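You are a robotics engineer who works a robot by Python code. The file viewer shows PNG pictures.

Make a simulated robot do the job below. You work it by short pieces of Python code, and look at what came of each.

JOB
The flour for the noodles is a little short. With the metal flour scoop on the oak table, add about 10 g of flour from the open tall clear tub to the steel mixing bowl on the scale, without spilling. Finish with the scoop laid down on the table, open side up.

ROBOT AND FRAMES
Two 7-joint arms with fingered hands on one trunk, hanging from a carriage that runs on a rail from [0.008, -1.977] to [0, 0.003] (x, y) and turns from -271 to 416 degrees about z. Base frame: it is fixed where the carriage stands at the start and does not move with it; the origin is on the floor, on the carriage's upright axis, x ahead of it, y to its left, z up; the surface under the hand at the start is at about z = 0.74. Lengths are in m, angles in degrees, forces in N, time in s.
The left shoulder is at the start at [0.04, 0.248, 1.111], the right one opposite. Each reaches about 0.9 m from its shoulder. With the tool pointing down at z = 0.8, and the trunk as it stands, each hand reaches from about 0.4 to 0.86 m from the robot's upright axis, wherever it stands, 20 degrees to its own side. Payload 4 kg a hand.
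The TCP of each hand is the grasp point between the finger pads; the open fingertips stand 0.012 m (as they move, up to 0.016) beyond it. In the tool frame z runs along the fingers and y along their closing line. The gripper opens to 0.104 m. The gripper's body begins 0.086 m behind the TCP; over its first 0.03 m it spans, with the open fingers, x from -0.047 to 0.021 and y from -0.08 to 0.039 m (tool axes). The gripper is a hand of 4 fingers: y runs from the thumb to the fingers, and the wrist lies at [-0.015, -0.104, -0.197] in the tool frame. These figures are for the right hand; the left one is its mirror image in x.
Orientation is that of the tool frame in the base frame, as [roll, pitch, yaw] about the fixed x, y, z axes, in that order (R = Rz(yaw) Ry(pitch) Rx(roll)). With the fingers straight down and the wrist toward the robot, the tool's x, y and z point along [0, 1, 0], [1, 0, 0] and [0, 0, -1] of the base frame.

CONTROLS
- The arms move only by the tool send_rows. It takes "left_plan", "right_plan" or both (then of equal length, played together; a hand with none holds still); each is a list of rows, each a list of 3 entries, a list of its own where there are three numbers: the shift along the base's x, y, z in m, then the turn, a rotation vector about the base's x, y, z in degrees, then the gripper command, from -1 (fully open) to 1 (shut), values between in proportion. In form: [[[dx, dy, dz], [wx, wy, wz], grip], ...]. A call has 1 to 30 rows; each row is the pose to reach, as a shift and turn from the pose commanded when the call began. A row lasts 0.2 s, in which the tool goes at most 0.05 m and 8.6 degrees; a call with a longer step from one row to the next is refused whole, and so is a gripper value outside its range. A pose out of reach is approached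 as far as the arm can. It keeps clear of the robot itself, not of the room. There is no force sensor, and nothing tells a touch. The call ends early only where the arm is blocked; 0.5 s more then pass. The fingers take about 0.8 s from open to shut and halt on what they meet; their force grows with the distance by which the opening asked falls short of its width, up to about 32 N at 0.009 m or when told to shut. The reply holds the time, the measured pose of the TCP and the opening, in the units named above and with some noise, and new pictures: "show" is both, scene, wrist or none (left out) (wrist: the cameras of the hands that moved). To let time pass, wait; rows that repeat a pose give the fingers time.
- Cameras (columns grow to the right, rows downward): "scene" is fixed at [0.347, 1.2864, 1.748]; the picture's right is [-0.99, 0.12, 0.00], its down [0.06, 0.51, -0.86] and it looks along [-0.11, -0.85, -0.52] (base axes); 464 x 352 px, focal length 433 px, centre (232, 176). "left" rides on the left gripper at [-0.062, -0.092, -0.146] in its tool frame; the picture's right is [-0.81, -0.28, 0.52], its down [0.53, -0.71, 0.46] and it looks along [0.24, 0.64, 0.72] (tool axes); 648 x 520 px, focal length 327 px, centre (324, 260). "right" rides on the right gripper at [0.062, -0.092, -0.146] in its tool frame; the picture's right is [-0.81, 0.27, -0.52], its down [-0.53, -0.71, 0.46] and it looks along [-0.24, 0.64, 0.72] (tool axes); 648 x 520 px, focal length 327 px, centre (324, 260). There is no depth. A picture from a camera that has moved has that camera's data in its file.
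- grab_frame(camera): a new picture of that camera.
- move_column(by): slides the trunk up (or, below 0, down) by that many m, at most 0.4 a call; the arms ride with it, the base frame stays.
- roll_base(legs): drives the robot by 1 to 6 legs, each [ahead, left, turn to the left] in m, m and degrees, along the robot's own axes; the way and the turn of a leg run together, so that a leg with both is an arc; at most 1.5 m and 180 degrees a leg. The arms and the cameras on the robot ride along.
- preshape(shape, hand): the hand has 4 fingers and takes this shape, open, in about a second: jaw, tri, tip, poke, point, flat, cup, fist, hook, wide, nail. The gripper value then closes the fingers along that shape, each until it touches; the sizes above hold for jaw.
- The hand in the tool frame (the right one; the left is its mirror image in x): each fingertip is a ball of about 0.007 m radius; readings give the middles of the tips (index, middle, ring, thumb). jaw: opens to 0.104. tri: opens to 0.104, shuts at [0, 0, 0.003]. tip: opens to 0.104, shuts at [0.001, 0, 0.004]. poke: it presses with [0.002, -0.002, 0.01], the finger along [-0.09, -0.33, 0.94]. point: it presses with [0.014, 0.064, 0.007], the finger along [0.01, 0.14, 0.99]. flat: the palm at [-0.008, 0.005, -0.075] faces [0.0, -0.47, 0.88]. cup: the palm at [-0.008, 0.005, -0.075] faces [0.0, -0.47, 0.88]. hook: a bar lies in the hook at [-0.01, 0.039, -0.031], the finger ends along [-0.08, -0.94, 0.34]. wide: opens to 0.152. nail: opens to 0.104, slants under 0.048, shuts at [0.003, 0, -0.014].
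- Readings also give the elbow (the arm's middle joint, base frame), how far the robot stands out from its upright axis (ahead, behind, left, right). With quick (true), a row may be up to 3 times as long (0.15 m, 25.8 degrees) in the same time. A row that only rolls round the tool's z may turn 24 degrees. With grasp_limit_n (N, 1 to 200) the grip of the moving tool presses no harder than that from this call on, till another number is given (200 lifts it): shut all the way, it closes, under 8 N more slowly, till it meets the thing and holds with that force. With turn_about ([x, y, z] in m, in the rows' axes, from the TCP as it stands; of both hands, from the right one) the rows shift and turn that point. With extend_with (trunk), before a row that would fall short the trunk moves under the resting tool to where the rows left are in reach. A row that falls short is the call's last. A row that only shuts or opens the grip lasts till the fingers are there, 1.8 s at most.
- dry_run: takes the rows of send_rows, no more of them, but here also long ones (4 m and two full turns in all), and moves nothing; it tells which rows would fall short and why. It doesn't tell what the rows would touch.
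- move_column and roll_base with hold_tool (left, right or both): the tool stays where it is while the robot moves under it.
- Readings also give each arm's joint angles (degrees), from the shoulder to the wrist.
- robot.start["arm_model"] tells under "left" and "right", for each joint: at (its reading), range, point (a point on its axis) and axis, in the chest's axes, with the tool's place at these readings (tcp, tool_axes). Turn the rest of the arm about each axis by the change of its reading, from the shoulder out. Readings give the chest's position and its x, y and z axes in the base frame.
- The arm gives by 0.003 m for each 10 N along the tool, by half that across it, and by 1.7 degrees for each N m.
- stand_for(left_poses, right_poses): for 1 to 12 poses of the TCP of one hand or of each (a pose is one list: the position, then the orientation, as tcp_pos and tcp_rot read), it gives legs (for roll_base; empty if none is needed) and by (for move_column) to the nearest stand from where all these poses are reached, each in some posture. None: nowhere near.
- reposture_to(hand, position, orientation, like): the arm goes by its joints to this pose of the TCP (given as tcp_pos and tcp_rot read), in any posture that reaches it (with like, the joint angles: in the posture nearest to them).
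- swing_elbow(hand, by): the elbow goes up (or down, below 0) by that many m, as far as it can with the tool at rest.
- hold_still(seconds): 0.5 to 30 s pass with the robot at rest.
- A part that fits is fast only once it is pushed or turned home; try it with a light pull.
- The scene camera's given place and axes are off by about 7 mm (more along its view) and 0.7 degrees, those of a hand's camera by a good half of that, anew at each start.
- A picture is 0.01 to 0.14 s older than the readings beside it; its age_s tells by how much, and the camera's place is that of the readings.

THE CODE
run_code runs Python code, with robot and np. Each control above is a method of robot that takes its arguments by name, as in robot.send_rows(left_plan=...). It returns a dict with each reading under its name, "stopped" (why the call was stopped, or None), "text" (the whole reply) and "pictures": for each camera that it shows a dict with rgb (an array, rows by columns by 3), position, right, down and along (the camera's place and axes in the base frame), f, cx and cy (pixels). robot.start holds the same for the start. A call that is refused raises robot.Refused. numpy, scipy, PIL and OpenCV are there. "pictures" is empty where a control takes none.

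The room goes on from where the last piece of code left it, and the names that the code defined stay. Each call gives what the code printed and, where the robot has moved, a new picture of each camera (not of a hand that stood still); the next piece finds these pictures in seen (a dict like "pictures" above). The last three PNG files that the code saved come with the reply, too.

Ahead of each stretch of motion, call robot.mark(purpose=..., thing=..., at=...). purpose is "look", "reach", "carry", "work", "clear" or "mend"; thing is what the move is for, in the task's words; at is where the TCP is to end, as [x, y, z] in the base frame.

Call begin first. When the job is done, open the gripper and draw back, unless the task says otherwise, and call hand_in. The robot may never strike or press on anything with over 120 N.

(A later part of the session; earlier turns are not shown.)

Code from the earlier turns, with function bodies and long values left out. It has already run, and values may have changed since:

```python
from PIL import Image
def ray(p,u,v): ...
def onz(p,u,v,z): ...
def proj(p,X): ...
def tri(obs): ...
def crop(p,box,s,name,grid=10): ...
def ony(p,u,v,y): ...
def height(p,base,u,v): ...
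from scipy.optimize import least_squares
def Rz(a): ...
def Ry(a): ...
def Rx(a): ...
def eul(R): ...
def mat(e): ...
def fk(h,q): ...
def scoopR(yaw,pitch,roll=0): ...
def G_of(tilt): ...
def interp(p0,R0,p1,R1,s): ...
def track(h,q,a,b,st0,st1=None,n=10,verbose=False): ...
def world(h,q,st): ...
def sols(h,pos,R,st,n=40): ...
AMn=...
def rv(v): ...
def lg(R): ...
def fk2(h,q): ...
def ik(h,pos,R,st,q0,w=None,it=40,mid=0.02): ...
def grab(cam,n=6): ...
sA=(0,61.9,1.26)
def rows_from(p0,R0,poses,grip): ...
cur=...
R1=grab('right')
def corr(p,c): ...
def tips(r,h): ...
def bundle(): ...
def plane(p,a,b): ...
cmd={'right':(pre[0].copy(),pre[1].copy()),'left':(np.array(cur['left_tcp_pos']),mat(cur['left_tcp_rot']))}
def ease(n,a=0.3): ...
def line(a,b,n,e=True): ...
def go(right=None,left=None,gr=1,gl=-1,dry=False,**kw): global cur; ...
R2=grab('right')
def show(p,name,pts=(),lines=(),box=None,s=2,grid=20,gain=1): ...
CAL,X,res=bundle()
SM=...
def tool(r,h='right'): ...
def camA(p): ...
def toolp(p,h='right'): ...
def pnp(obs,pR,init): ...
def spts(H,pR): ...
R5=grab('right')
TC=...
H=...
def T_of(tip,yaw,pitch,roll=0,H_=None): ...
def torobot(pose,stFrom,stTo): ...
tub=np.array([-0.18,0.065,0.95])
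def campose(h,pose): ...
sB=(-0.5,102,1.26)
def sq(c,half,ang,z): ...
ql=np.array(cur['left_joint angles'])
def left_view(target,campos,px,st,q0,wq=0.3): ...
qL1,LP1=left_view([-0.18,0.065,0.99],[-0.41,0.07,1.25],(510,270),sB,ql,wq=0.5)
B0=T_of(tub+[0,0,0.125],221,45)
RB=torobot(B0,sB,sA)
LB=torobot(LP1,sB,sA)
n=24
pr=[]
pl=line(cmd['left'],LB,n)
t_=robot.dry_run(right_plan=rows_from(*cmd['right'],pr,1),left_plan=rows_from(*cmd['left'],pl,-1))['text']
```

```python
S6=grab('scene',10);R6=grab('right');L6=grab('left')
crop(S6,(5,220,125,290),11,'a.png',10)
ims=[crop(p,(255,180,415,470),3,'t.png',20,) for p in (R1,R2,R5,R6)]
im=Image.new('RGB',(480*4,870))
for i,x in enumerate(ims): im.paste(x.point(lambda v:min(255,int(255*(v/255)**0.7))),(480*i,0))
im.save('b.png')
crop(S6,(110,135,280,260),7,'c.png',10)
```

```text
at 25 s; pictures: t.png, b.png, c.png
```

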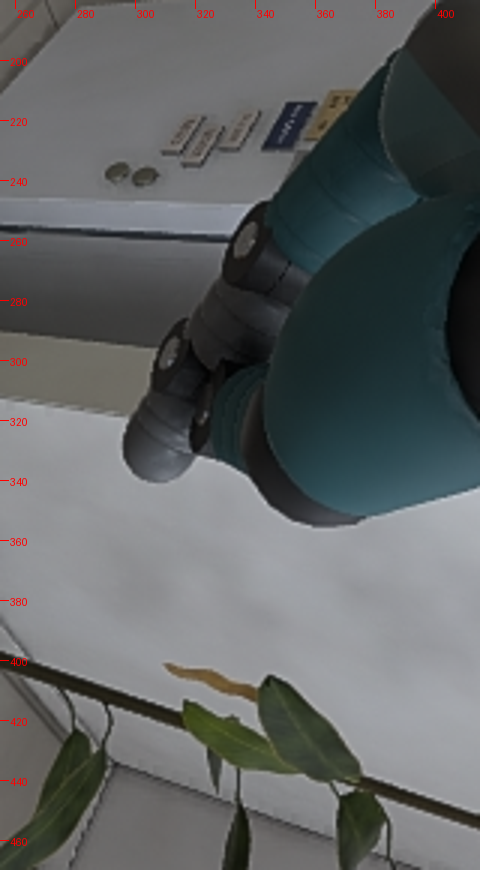

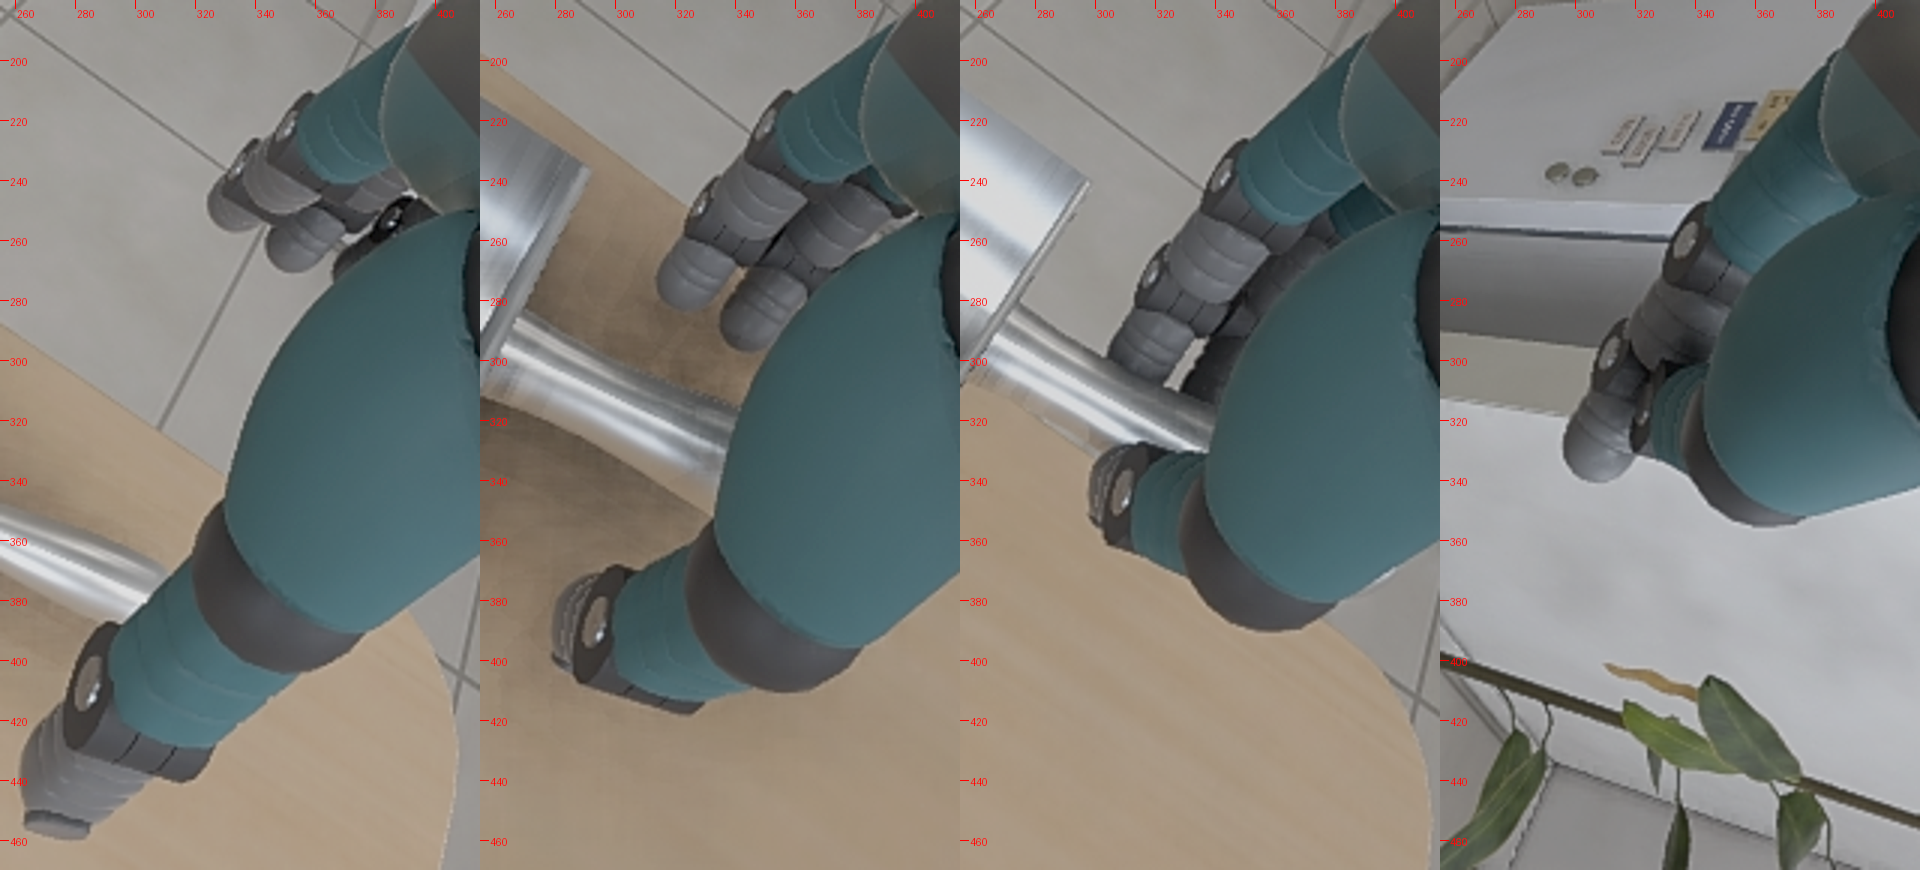

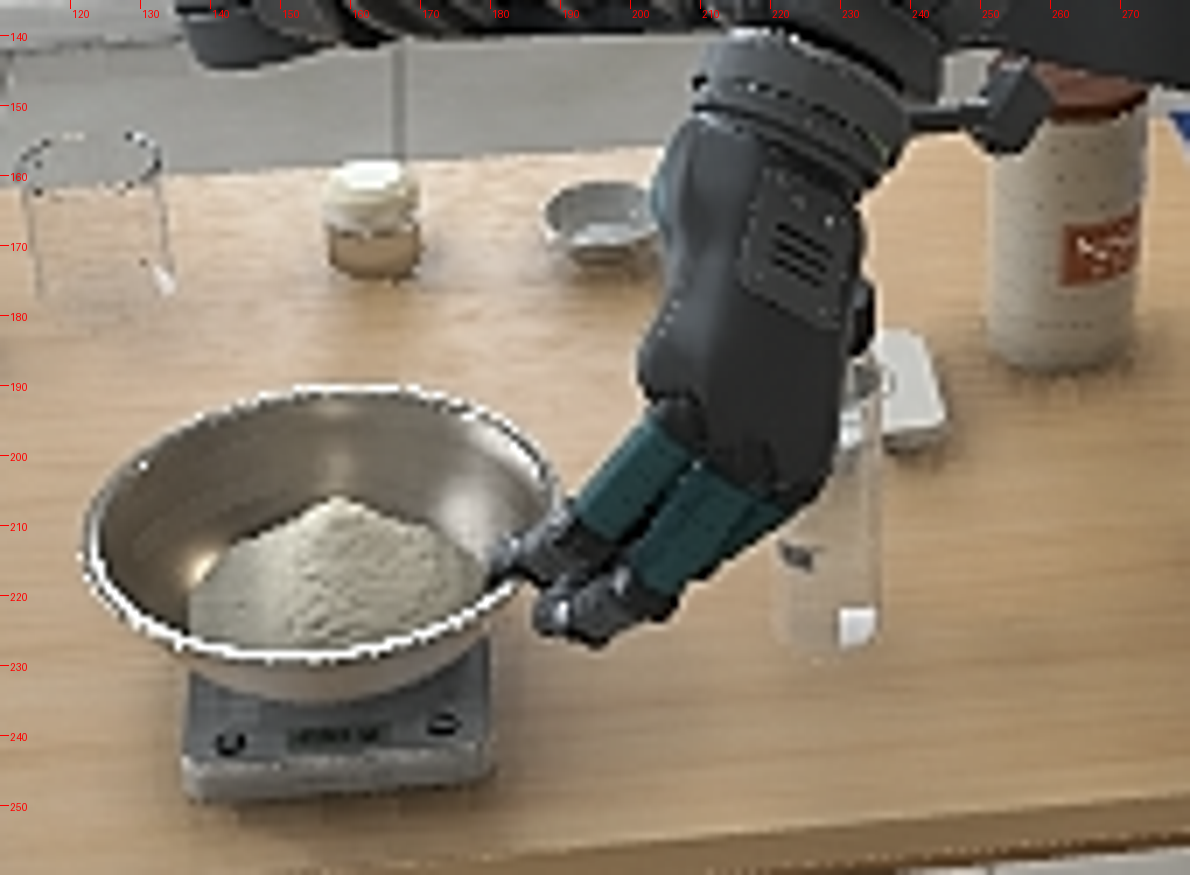

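```python
CT=campose('right',(np.zeros(3),np.eye(3)))
def onx(p,u,v,x):
    o,d=ray(p,u,v); return o+d*(x-o[0])/d[0]
for n,xs,pts in [('open idx',(0.021,0.017),[(351,221),(335.5,234)]),('half idx',(0.021,0.017),[(350,221.5),(328.5,248.5)]),('held idx',(0.021,0.017),[(343,238),(319,270)]),('open th',(0.010,),[(284,408)]),('half th',(0.010,),[(293,386)]),('held th',(0.009,),[(309,343)])]:
    print(n,[onx(CT,*uv,x).round(4) for uv,x in zip(pts,xs)],[onx(CT,*uv,x-0.003).round(4) for uv,x in zip(pts,xs)])
crop(S6,(5,220,125,290),11,'a.png',10)
crop(L6,(520,280,648,520),4,'b.png',20)
```

```text
open idx [array([ 0.021 ,  0.0261, -0.0519]), array([ 0.017 ,  0.0395, -0.0263])] [array([ 0.018 ,  0.0349, -0.0445]), array([ 0.014 ,  0.0485, -0.0179])]
half idx [array([ 0.021 ,  0.0265, -0.0509]), array([ 0.017 ,  0.0292, -0.0238])] [array([ 0.018 ,  0.0354, -0.0435]), array([ 0.014 ,  0.0374, -0.0153])]
held idx [array([ 0.021 ,  0.0156, -0.0493]), array([ 0.017 ,  0.014 , -0.0218])] [array([ 0.018 ,  0.0237, -0.0418]), array([ 0.014 ,  0.0213, -0.0131])]
open th [array([ 0.01  , -0.0562, -0.0219])] [array([ 0.007 , -0.054 , -0.0144])]
half th [array([ 0.01  , -0.0474, -0.0233])] [array([ 0.007 , -0.0446, -0.0159])]
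held th [array([ 0.009 , -0.0262, -0.0222])] [array([ 0.006 , -0.0223, -0.0148])]
at 25 s; pictures: a.png, b.png
```

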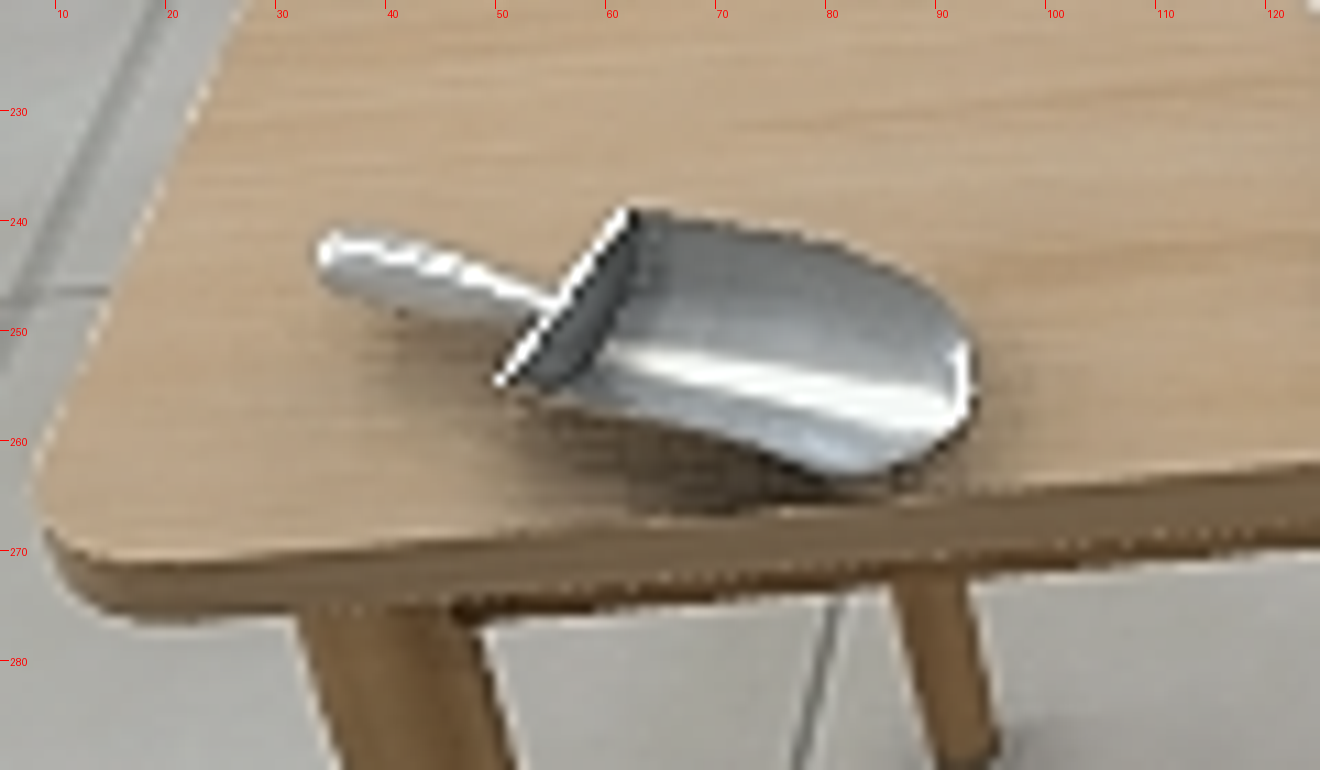

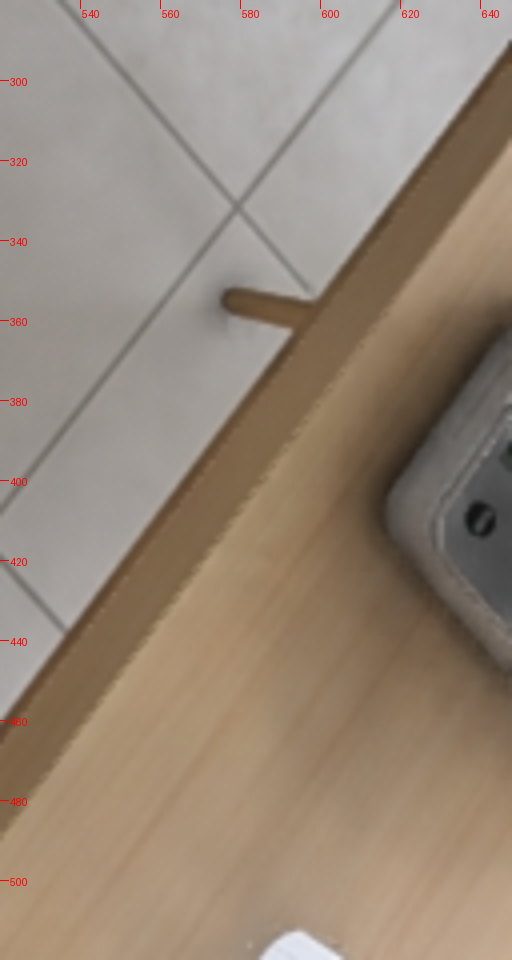

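```python
def fit_table(obs,x0):
    def f(x):
        R=scoopR(x[2],x[4],x[3]);t=np.array([x[0],x[1],x[5]])
        return np.concatenate([(proj(corr(p,CAL[c]),t+R@SM[n])[0]-uv)/s for c,p,n,uv,s in obs]+[[x[4]/1.0,(x[5]-0.7753)/0.001]])
    rr=least_squares(f,x0,x_scale=[.001,.001,1,1,1,.001]);print(rr.x,rr.fun.round(1));return rr.x
xs=fit_table([('scene',S6,'c-',(62,239),.7),('scene',S6,'c+',(50,254.7),.7),('scene',S6,'tip',(92.5,258.5),1.5),('scene',S6,'hend',(35.8,243),.7)],[0.78,0.07,160,10,0,0.775])
Rs=scoopR(xs[2],0,xs[3]);os_=np.array([xs[0],xs[1],xs[5]])
print({k:(os_+Rs@v).round(3) for k,v in SM.items()})
print('edge',onz(corr(S6,CAL['scene']),40,269.7,0.74),onz(corr(S6,CAL['scene']),100,264.5,0.74),onz(corr(S6,CAL['scene']),10,260,0.74))
hp=os_+Rs@[-0.032,0,-0.012];print('grasp pt',hp)
for st in [(0,61.9,1.26),(0,70,1.26),(0,80,1.26),(0,61.9,1.22)]:
  for tilt in (-8,0):
    g=(hp-[0,0,0.009],scoopR(xs[2],0)@G_of(tilt))
    q,e,er,pts=ik('right',*g,st,np.array([18.1,64.1,-32.7,42.1,123.6,-61.2,-89.5]));print(st,tilt,q.round(0),round(e,4),round(er,1),pts[3].round(2),np.linalg.norm(pts[5]-pts[1]).round(3))
```

```text
[  0.7934   0.0672 157.1445  10.5342   0.4929   0.7753] [-0.8 -0.3  0.1 -0.5 -0.5  0.1  0.8  0.8  0.5  0. ]
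{'c+': array([0.807, 0.099, 0.769]), 'c-': array([0.78 , 0.035, 0.782]), 'tip': array([0.672, 0.113, 0.748]), 'hend': array([0.867, 0.035, 0.768])}
edge [0.8364 0.1383 0.74  ] [0.6422 0.1379 0.74  ] [0.9496 0.0763 0.74  ]
grasp pt [0.822  0.0527 0.7636]
(0, 61.9, 1.26) -8 [  3.  72. -33.  60. 117. -23. -55.] 0.0 0.0 [ 0.52 -0.2   1.15] 0.616
(0, 61.9, 1.26) 0 [  7.  67. -27.  50. 121. -36. -62.] 0.0 0.0 [ 0.52 -0.18  1.13] 0.638
(0, 70, 1.26) -8 [-35.  77.  -6.  64. 146. -17. -74.] 0.0 0.0 [ 0.54 -0.17  1.18] 0.607
(0, 70, 1.26) 0 [-24.  73.  -9.  55. 142. -31. -72.] 0.0 0.0 [ 0.53 -0.17  1.16] 0.629
(0, 80, 1.26) -8 [-64.  64.  26.  65. 143. -20. -77.] 0.0 0.0 [ 0.53 -0.16  1.18] 0.604
(0, 80, 1.26) 0 [-55.  64.  22.  56. 147. -32. -78.] 0.0 0.0 [ 0.53 -0.14  1.16] 0.627
(0, 61.9, 1.22) -8 [  0.  80. -33.  67. 120. -21. -51.] 0.0 0.0 [ 0.53 -0.21  1.15] 0.597
(0, 61.9, 1.22) 0 [  2.  75. -27.  59. 124. -34. -57.] 0.0 0.0 [ 0.53 -0.2   1.12] 0.619
at 25 s; pictures: none, as the robot has not moved
```

```python
hp=os_+Rs@[-0.027,0,-0.0124]
Rg2=scoopR(xs[2]+5,0,3)@G_of(4)
pre2=(np.array([hp[0],hp[1],0.84]),Rg2)
n=26;pr=[]
for s in ease(n,0.25):
    p,R=interp(*cmd['right'],*pre2,s);p[2]=cmd['right'][0][2]+(pre2[0][2]-cmd['right'][0][2])*s**1.7;pr.append((p,R))
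print(np.linalg.norm(np.diff([p for p,R in pr],axis=0),axis=1).max())
gs=np.clip(np.linspace(0.9,-1.5,n),-0.25,1).tolist()
t_=robot.dry_run(right_plan=rows_from(*cmd['right'],pr,gs))['text'];print(t_)
if t_.startswith('every row'):
    robot.mark(purpose="mend",thing="metal flour scoop that slipped",at=hp.tolist())
    r=go(right=pr,gr=gs);print(r['right_elbow'],r['right_fingertips'])
    R7=grab('right');show(corr(R7,CAL['right']),'a.png',pts=[os_+Rs@v for v in SM.values()],box=(0,140,420,460),s=3)
```

```text
0.04467161323161678
every row is in reach
right fingertips at the last pose, as now bent (base frame): [[0.811, 0.05, 0.841], [0.828, 0.061, 0.833], [0.844, 0.049, 0.838], [0.822, 0.06, 0.84]]
right [0.8175, 0.0547, 0.8395] [-177.0, -4.1, 162.0] err [ 0.0001  0.0001 -0.0005] [0.  0.1 0.1] w 0.0634 [37.7, 82.9, -69.8, 58.8, 139.9, -40.6, -62.1]
t 30.4 stopped None chest [-0.0008, -0.0013, 1.2591]
[0.5414, -0.1859, 1.2103] [[0.0061, 0.0397, 0.004], [-0.0104, 0.0386, 0.0044], [-0.0276, 0.0404, 0.0004], [0.0003, -0.0396, 0.0035]]
at 30 s; pictures: scene, right, a.png
```

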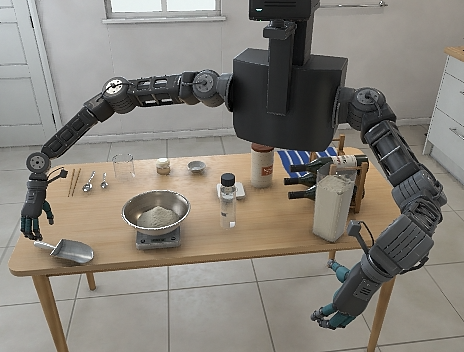

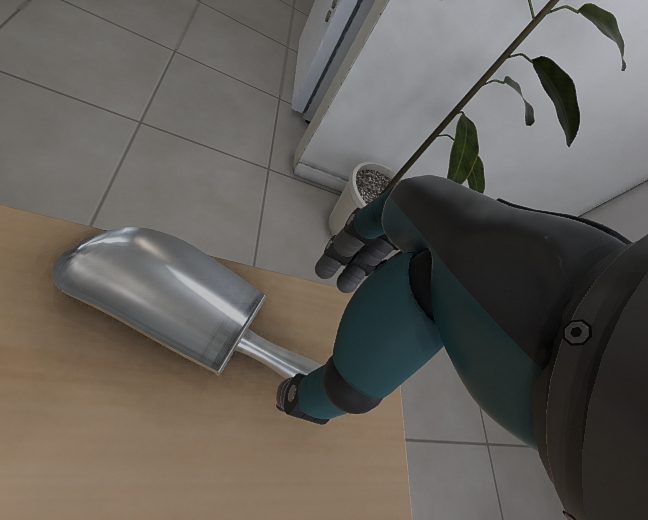

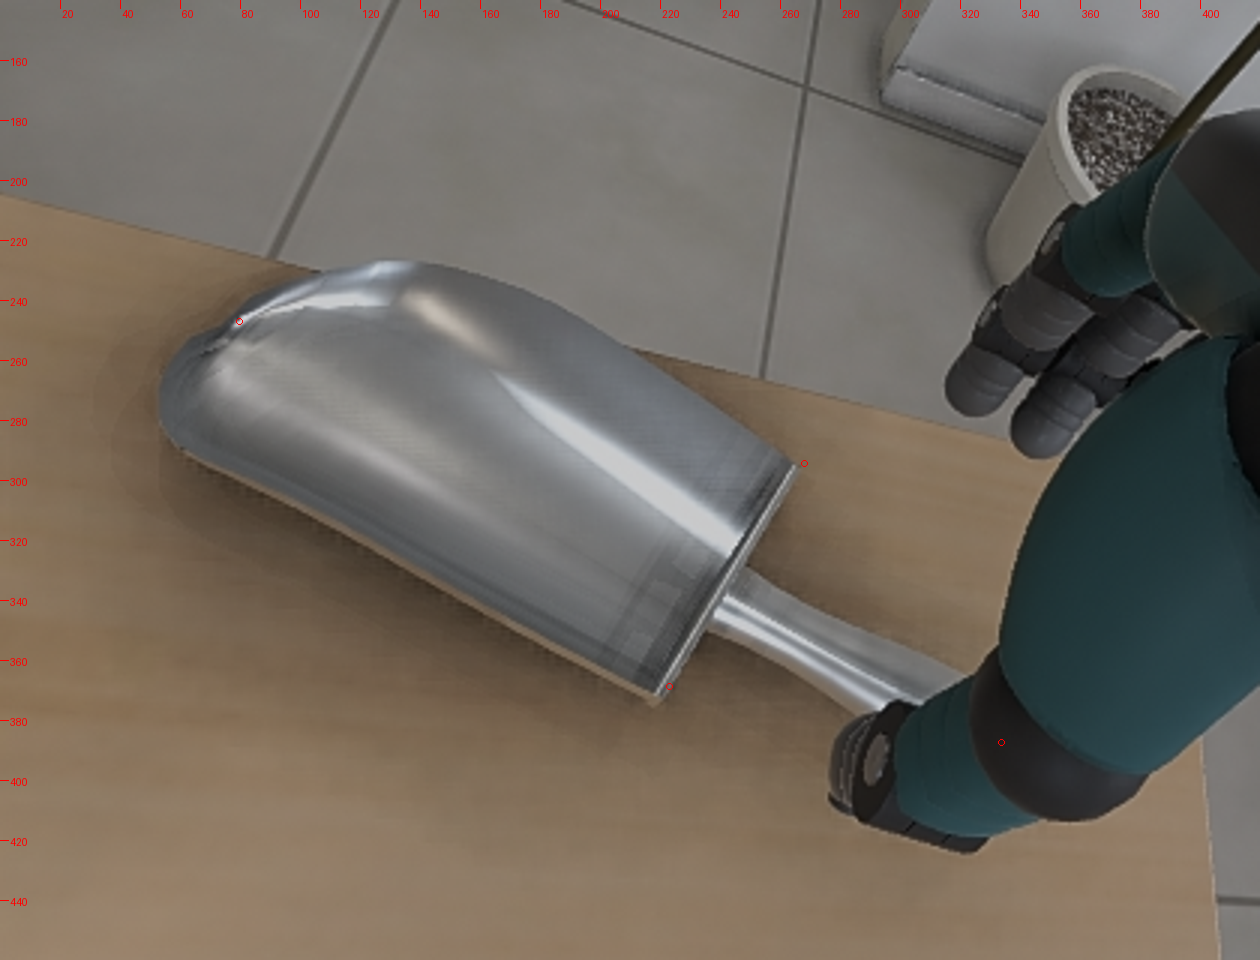

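```python
def fix(p,h,pose):
    q=dict(p);A=pose[1]@TC[h][1];q['position']=pose[0]+pose[1]@TC[h][0];q['right'],q['down'],q['along']=A.T;return q
def best(h): # mean of commanded and measured pose
    return interp(*cmd[h],*tool(cur,h),0.5)
R7f=fix(R7,'right',best('right'));print(R7f['position']-R7['position'])
xs=fit_table([('right',R7f,'c+',(265,294.5),.7),('right',R7f,'c-',(218.5,372),.7),('right',R7f,'tip',(74,250),1),('scene',S6,'c-',(62,239),.7),('scene',S6,'c+',(50,254.7),.7),('scene',S6,'hend',(35.8,243),.7)],xs)
Rs=scoopR(xs[2],xs[4],xs[3]);os_=np.array([xs[0],xs[1],xs[5]]);hp=os_+Rs@[-0.027,0,-0.0124];print(hp)
gp2=(np.array([hp[0],hp[1],0.7540]),scoopR(xs[2]+5,0,2)@G_of(4))
path=line(cmd['right'],gp2,7)
t_=robot.dry_run(right_plan=rows_from(*cmd['right'],path,0))['text'];print(t_)
if t_.startswith('every row'):
    r=go(right=path,gr=np.linspace(-0.2,0.2,7).tolist());print(r['right_fingertips'],tips(r,'right'))
    R8=grab('right');show(corr(fix(R8,'right',best('right')),CAL['right']),'a.png',pts=[os_+Rs@v for v in SM.values()]+list(tips(r,'right'))+[hp],box=(0,100,420,420),s=3)
```

```text
[ 0.001   0.0001 -0.0017]
[  0.792    0.0647 157.7464   8.9017   0.803    0.7746] [ 0.4 -0.1  0.3 -0.1 -0.1 -0.1  0.1 -0.5  1.  -1.2  1.4  0.5  0.8 -0.7]
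[0.8164 0.0526 0.7627]
every row is in reach
right fingertips at the last pose, as now bent (base frame): [[0.822, 0.093, 0.749], [0.838, 0.087, 0.748], [0.854, 0.083, 0.751], [0.804, 0.014, 0.752]]
right [0.8164, 0.0533, 0.7548] [-178.1, -4.0, 162.8] err [0.     0.0007 0.0008] [ 0.1 -0.   0.2] w 0.0419 [31.5, 69.1, -66.0, 40.8, 147.6, -41.8, -76.8]
t 32.2 stopped None chest [0.0001, -0.0002, 1.2604]
[[0.0062, 0.0285, 0.0037], [-0.011, 0.0287, 0.0038], [-0.0272, 0.0286, -0.0001], [0.0002, -0.0281, 0.0026]] [[0.8186 0.0823 0.7506]
 [0.835  0.0774 0.7493]
 [0.8507 0.0726 0.7521]
 [0.8078 0.0265 0.7532]]
at 32 s; pictures: scene, right, a.png
```

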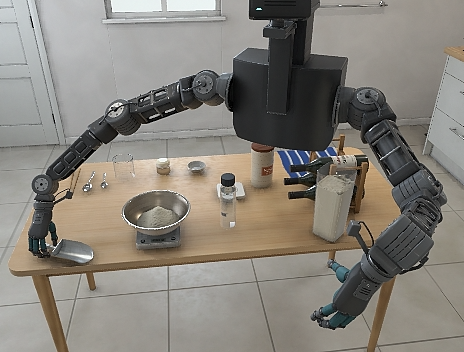

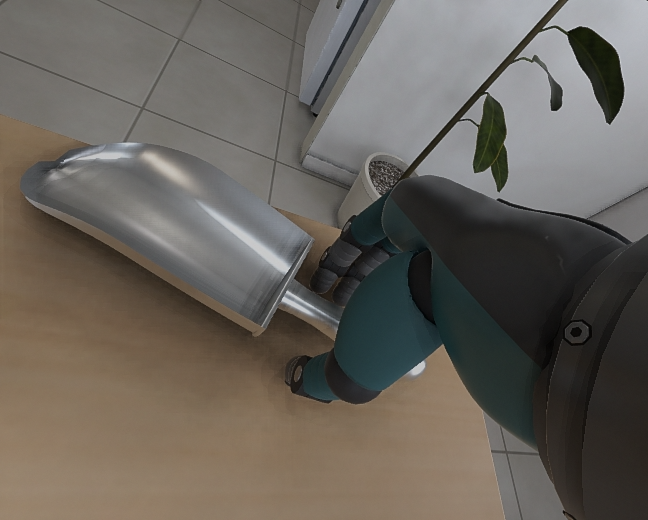

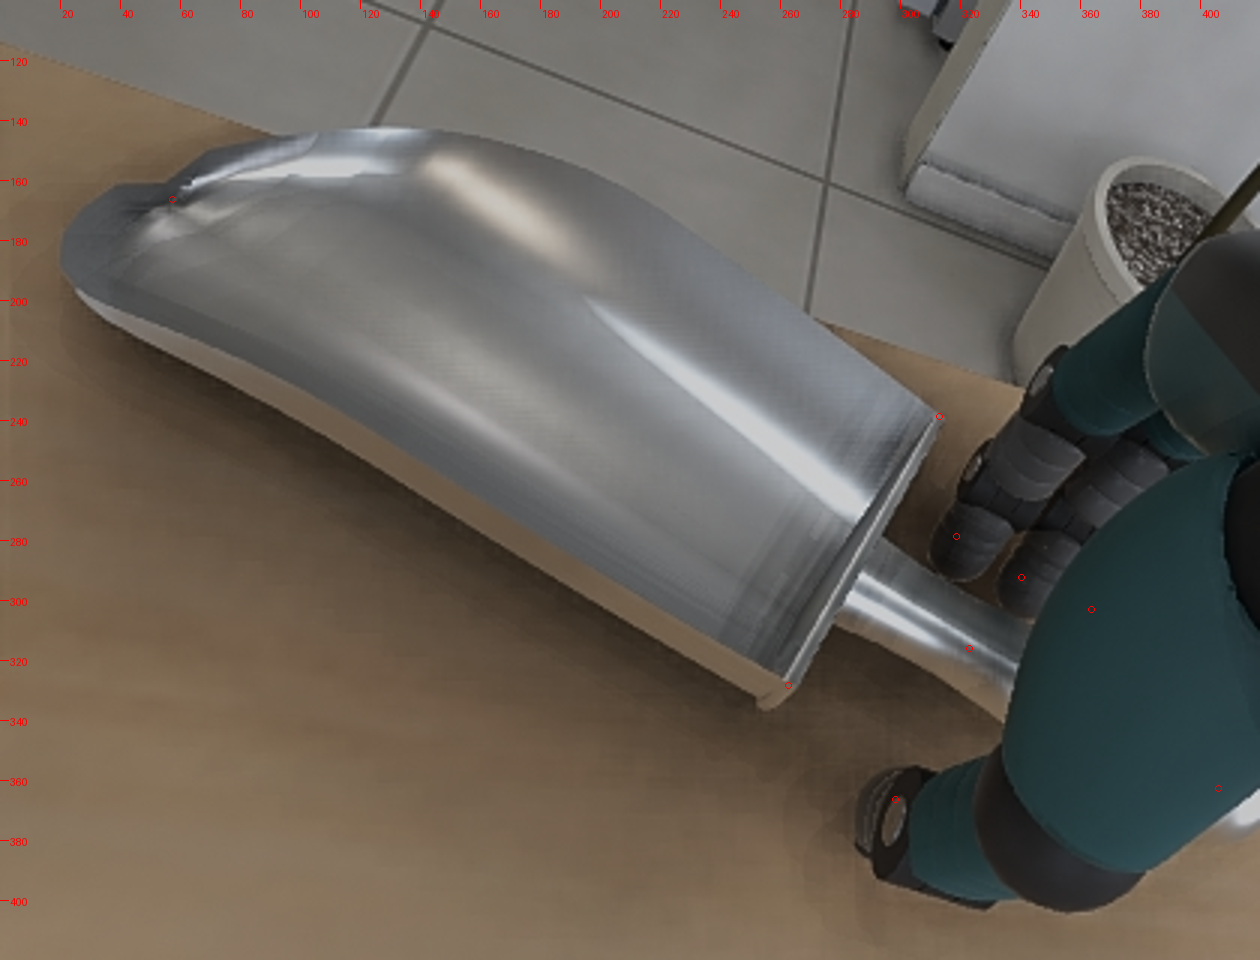

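```python
gp3=(gp2[0]-[0,0,0.001],gp2[1])
r=go(right=[gp3]*3,gr=[0.5,0.75,1],grasp_limit_n=24);print(r['right_fingertips'])
R9=fix(grab('right'),'right',best('right'));S9=grab('scene')
show(corr(R9,CAL['right']),'a.png',pts=[os_+Rs@v for v in SM.values()]+list(tips(r,'right'))+[hp],box=(0,100,440,420),s=3)
crop(S9,(15,220,115,280),11,'b.png',10)
```

```text
right [0.8165, 0.052, 0.7531] [-178.0, -4.0, 162.7] err [ 0.0001 -0.0006  0.0001] [0.  0.  0.1] w 0.0075 [28.4, 68.4, -59.9, 40.7, 143.3, -42.3, -75.4]
t 33.9 stopped None chest [-0.0, -0.0001, 1.2603]
[[0.0051, 0.0078, 0.0031], [-0.0109, 0.0054, 0.0008], [-0.0274, 0.0063, 0.0007], [0.0011, 0.0022, -0.0034]]
at 34 s; pictures: scene, right, a.png, b.png
```

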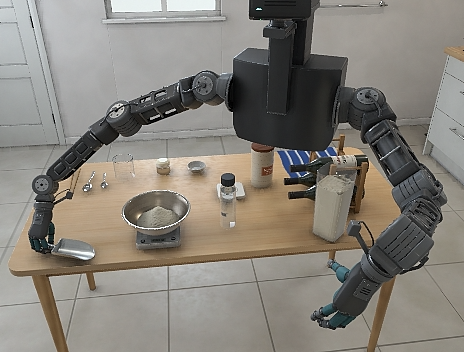

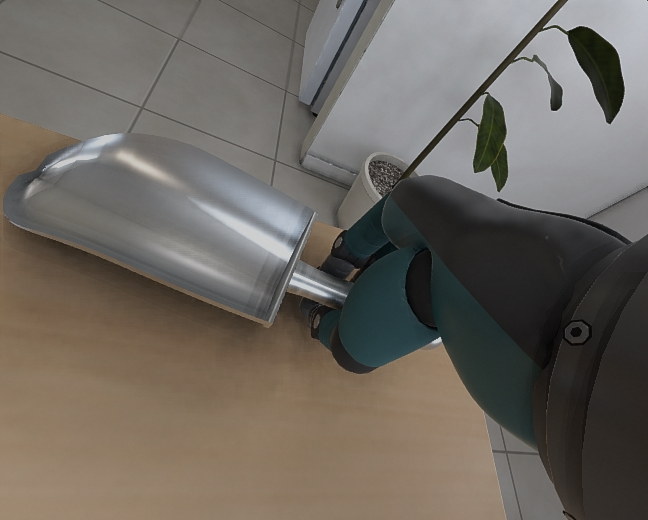

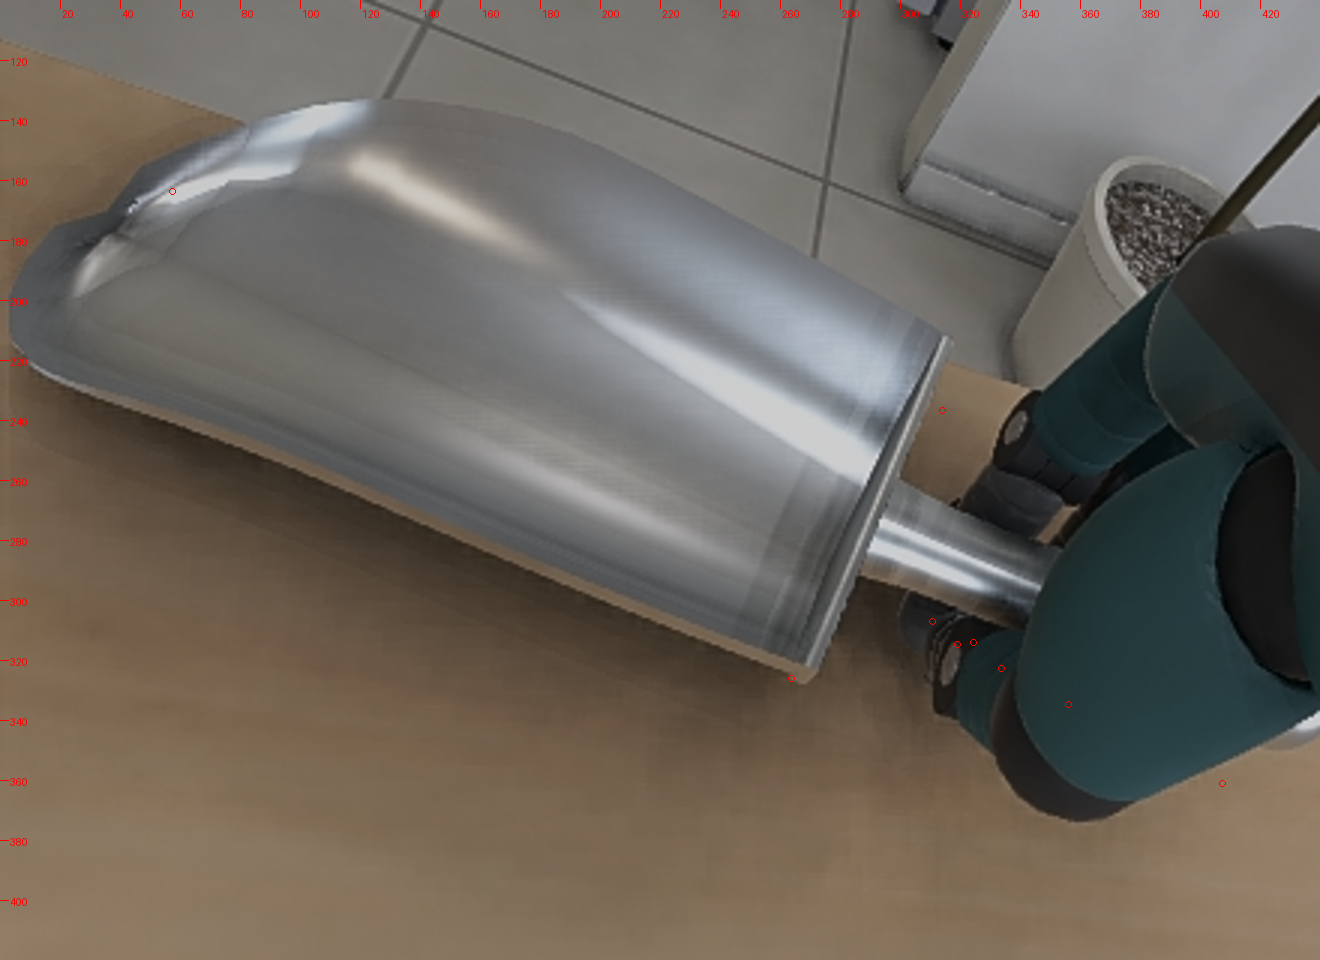

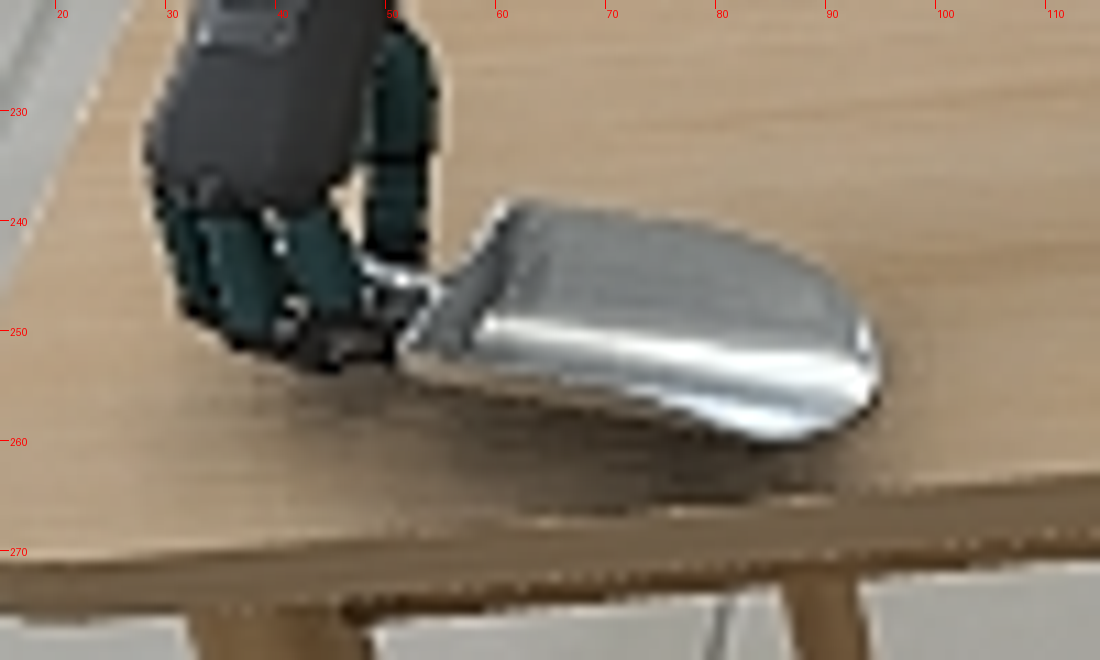

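```python
H=pnp([('right',R9,'c+',(316,212.5),.7),('right',R9,'c-',(270,323),.7),('right',R9,'tip',(36,170),1),('right',R9,'hend',(431,335),4),('scene',S9,'c+',(51.5,251.7),1),('scene',S9,'c-',(61.5,238.7),1),('scene',S9,'tip',(94.5,255),1.5)],R9,(np.array([0.027,0.003,-0.025]),np.diag([1,-1,-1.])@scoopR(0,8,3)))
def hax(H): return [(H[0]+H[1]@[x,0,-0.0151-0.0986*x]).round(4) for x in (-0.02,-0.03,-0.04,-0.055)]
print(hax(H))
robot.mark(purpose="carry",thing="metal flour scoop",at=[0.81,0.05,0.785])
up=(np.array([0.812,0.048,0.785]),gp3[1])
r=go(right=line(cmd['right'],up,4));print(r['right_fingertips'])
R10=fix(grab('right'),'right',best('right'));S10=grab('scene')
show(corr(R10,CAL['right']),'a.png',pts=spts(H,R10),box=(0,100,440,420),s=3)
crop(S10,(15,210,115,280),11,'b.png',10)
```

```text
res [ 0.   0.1  0.1 -0.   0.1  0.1 -1.6 -0.6  0.1 -1.  -0.  -1.2 -0.3  0.5  0.6  0.1 -0.5 -0.4 -0.  -0.2]
in tool [ 0.0326  0.0042 -0.0303] rel eul [-1.9729  8.1993  1.7763] tip in tool [0.1573 0.0013 0.0159] world eul [ -0.0953   4.136  164.7014] tip [0.6659 0.1001 0.7481]
[array([ 0.011 ,  0.0053, -0.0202]), array([ 0.0012,  0.0056, -0.0226]), array([-0.0085,  0.0059, -0.025 ]), array([-0.0232,  0.0063, -0.0286])]
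right [0.8122, 0.0484, 0.7843] [-178.0, -4.0, 162.7] err [ 0.0002  0.0004 -0.0007] [0.  0.  0.1] w 0.0026 [25.8, 76.0, -59.5, 51.4, 143.7, -39.7, -71.2]
t 35.3 stopped None chest [-0.0, -0.0001, 1.2603]
[[0.0042, 0.0077, 0.0035], [-0.0109, 0.0044, 0.0019], [-0.0269, 0.0041, 0.0012], [-0.0006, 0.0033, -0.0022]]
at 35 s; pictures: scene, right, a.png, b.png
```

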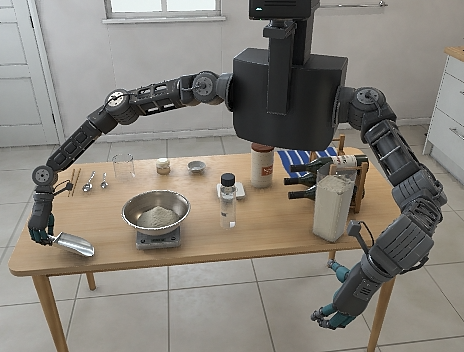

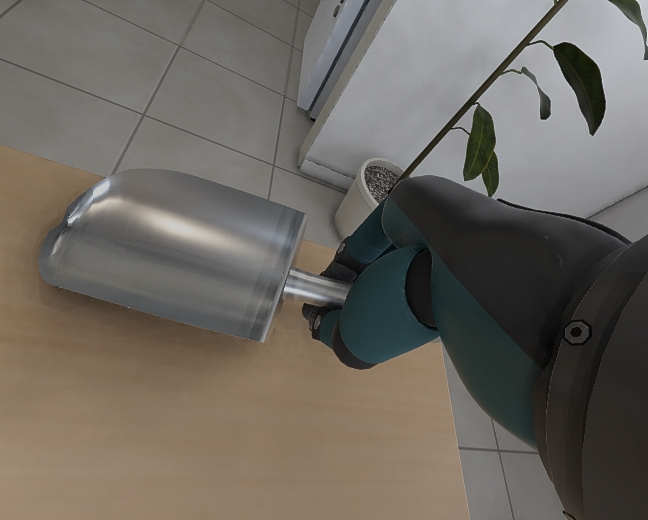

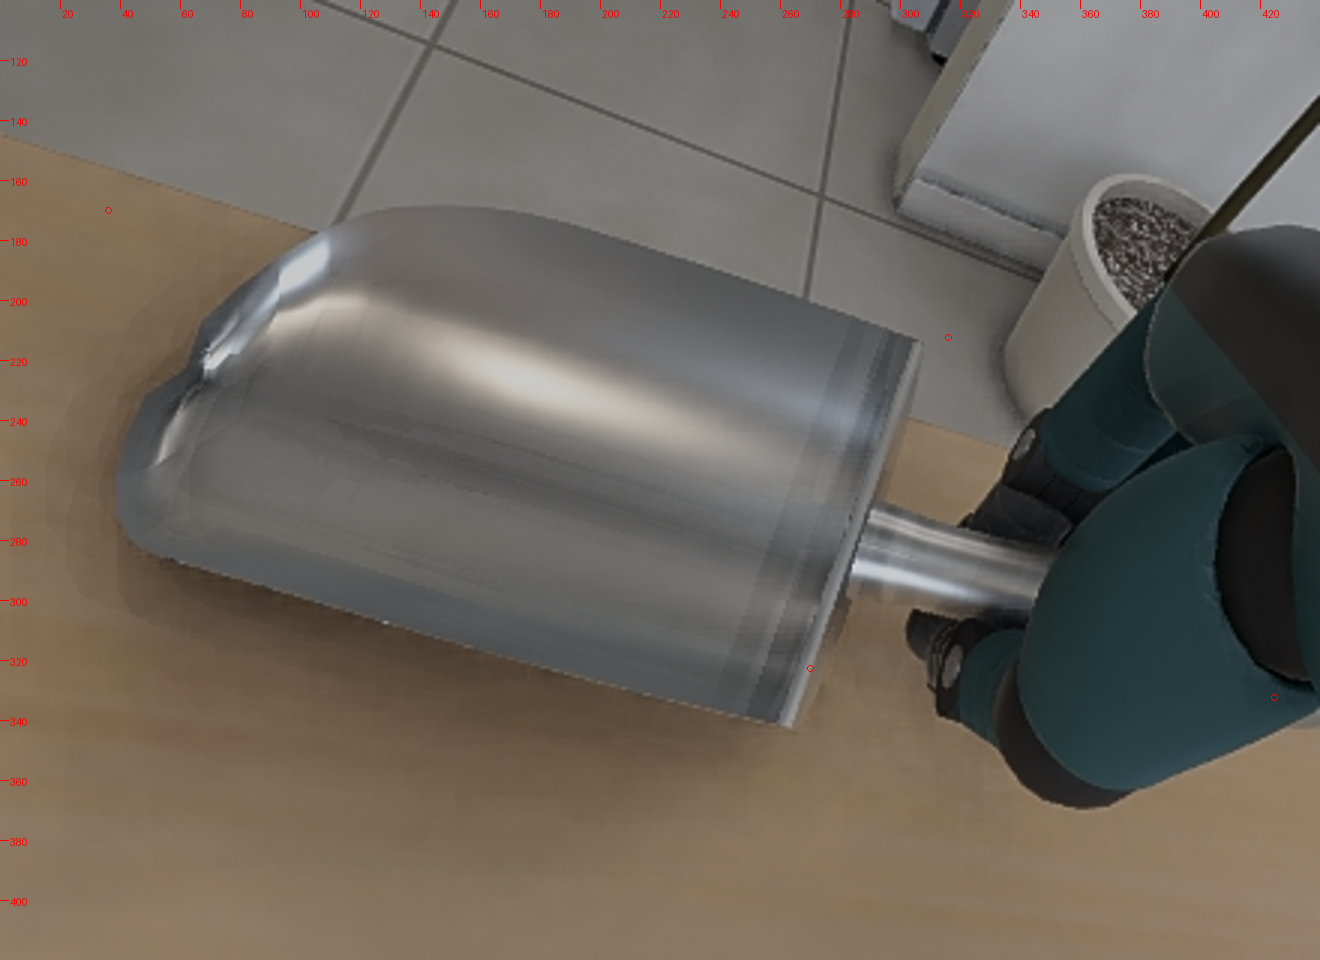

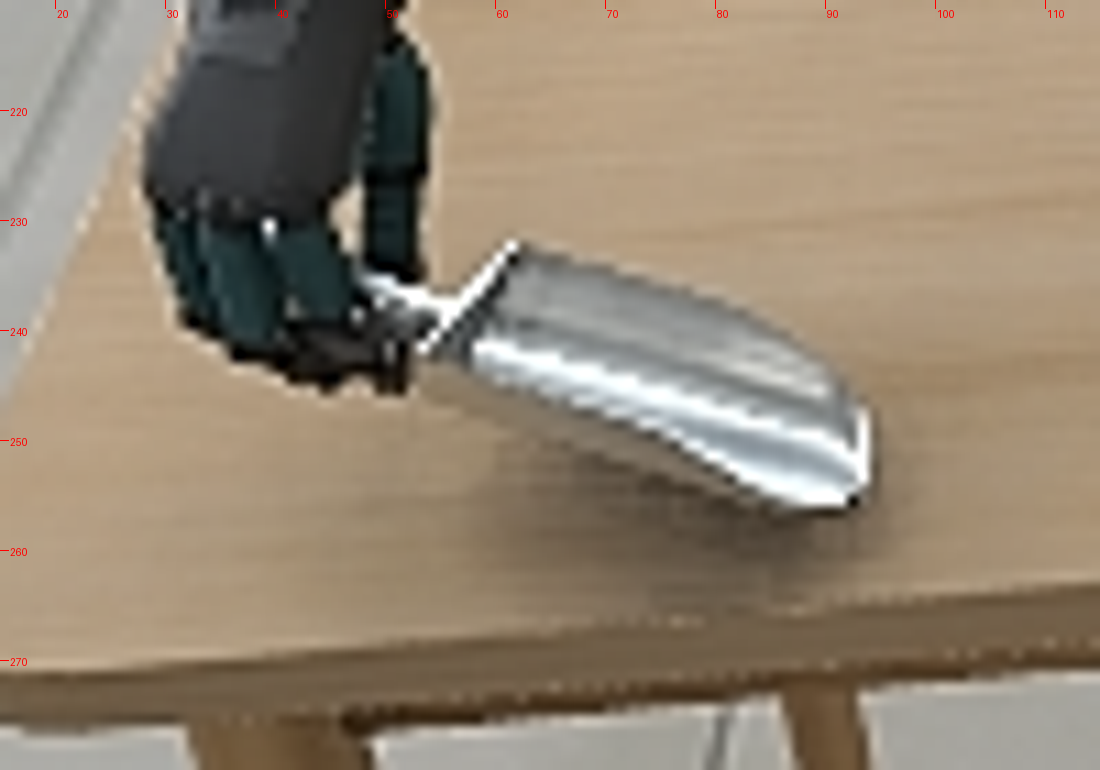

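```python
robot.mark(purpose="mend",thing="metal flour scoop, set down to grip anew",at=[0.80,0.028,0.754])
dn=(np.array([0.80,0.028,0.754]),gp3[1])
r=go(right=line(cmd['right'],dn,5)+[dn]*4,gr=[1]*5+[0.8,0.55,0.3,0.1])
up=(np.array([0.815,0.028,0.80]),gp3[1])
r=go(right=line(cmd['right'],up,4),gr=[0.1,0,-0.1,-0.2])
R11=fix(grab('right'),'right',best('right'));S11=grab('scene')
show(corr(R11,CAL['right']),'a.png',box=(0,100,440,420),s=3)
crop(S11,(15,210,115,280),11,'b.png',10)
```

```text
right [0.7987, 0.0284, 0.7543] [-178.1, -3.8, 162.8] err [-0.0013  0.0004  0.0003] [ 0.  -0.2  0.2] w 0.0454 [16.9, 74.3, -52.9, 50.5, 146.7, -38.5, -76.2]
t 38.9 stopped None chest [-0.0009, 0.0008, 1.2586]
right [0.8146, 0.0287, 0.7997] [-177.9, -3.8, 162.8] err [-0.0004  0.0007 -0.0003] [-0.1 -0.2  0.2] w 0.0632 [18.6, 79.0, -52.1, 53.6, 144.1, -41.0, -71.6]
t 40.0 stopped None chest [-0.0009, 0.0007, 1.2586]
at 40 s; pictures: scene, right, a.png, b.png
```

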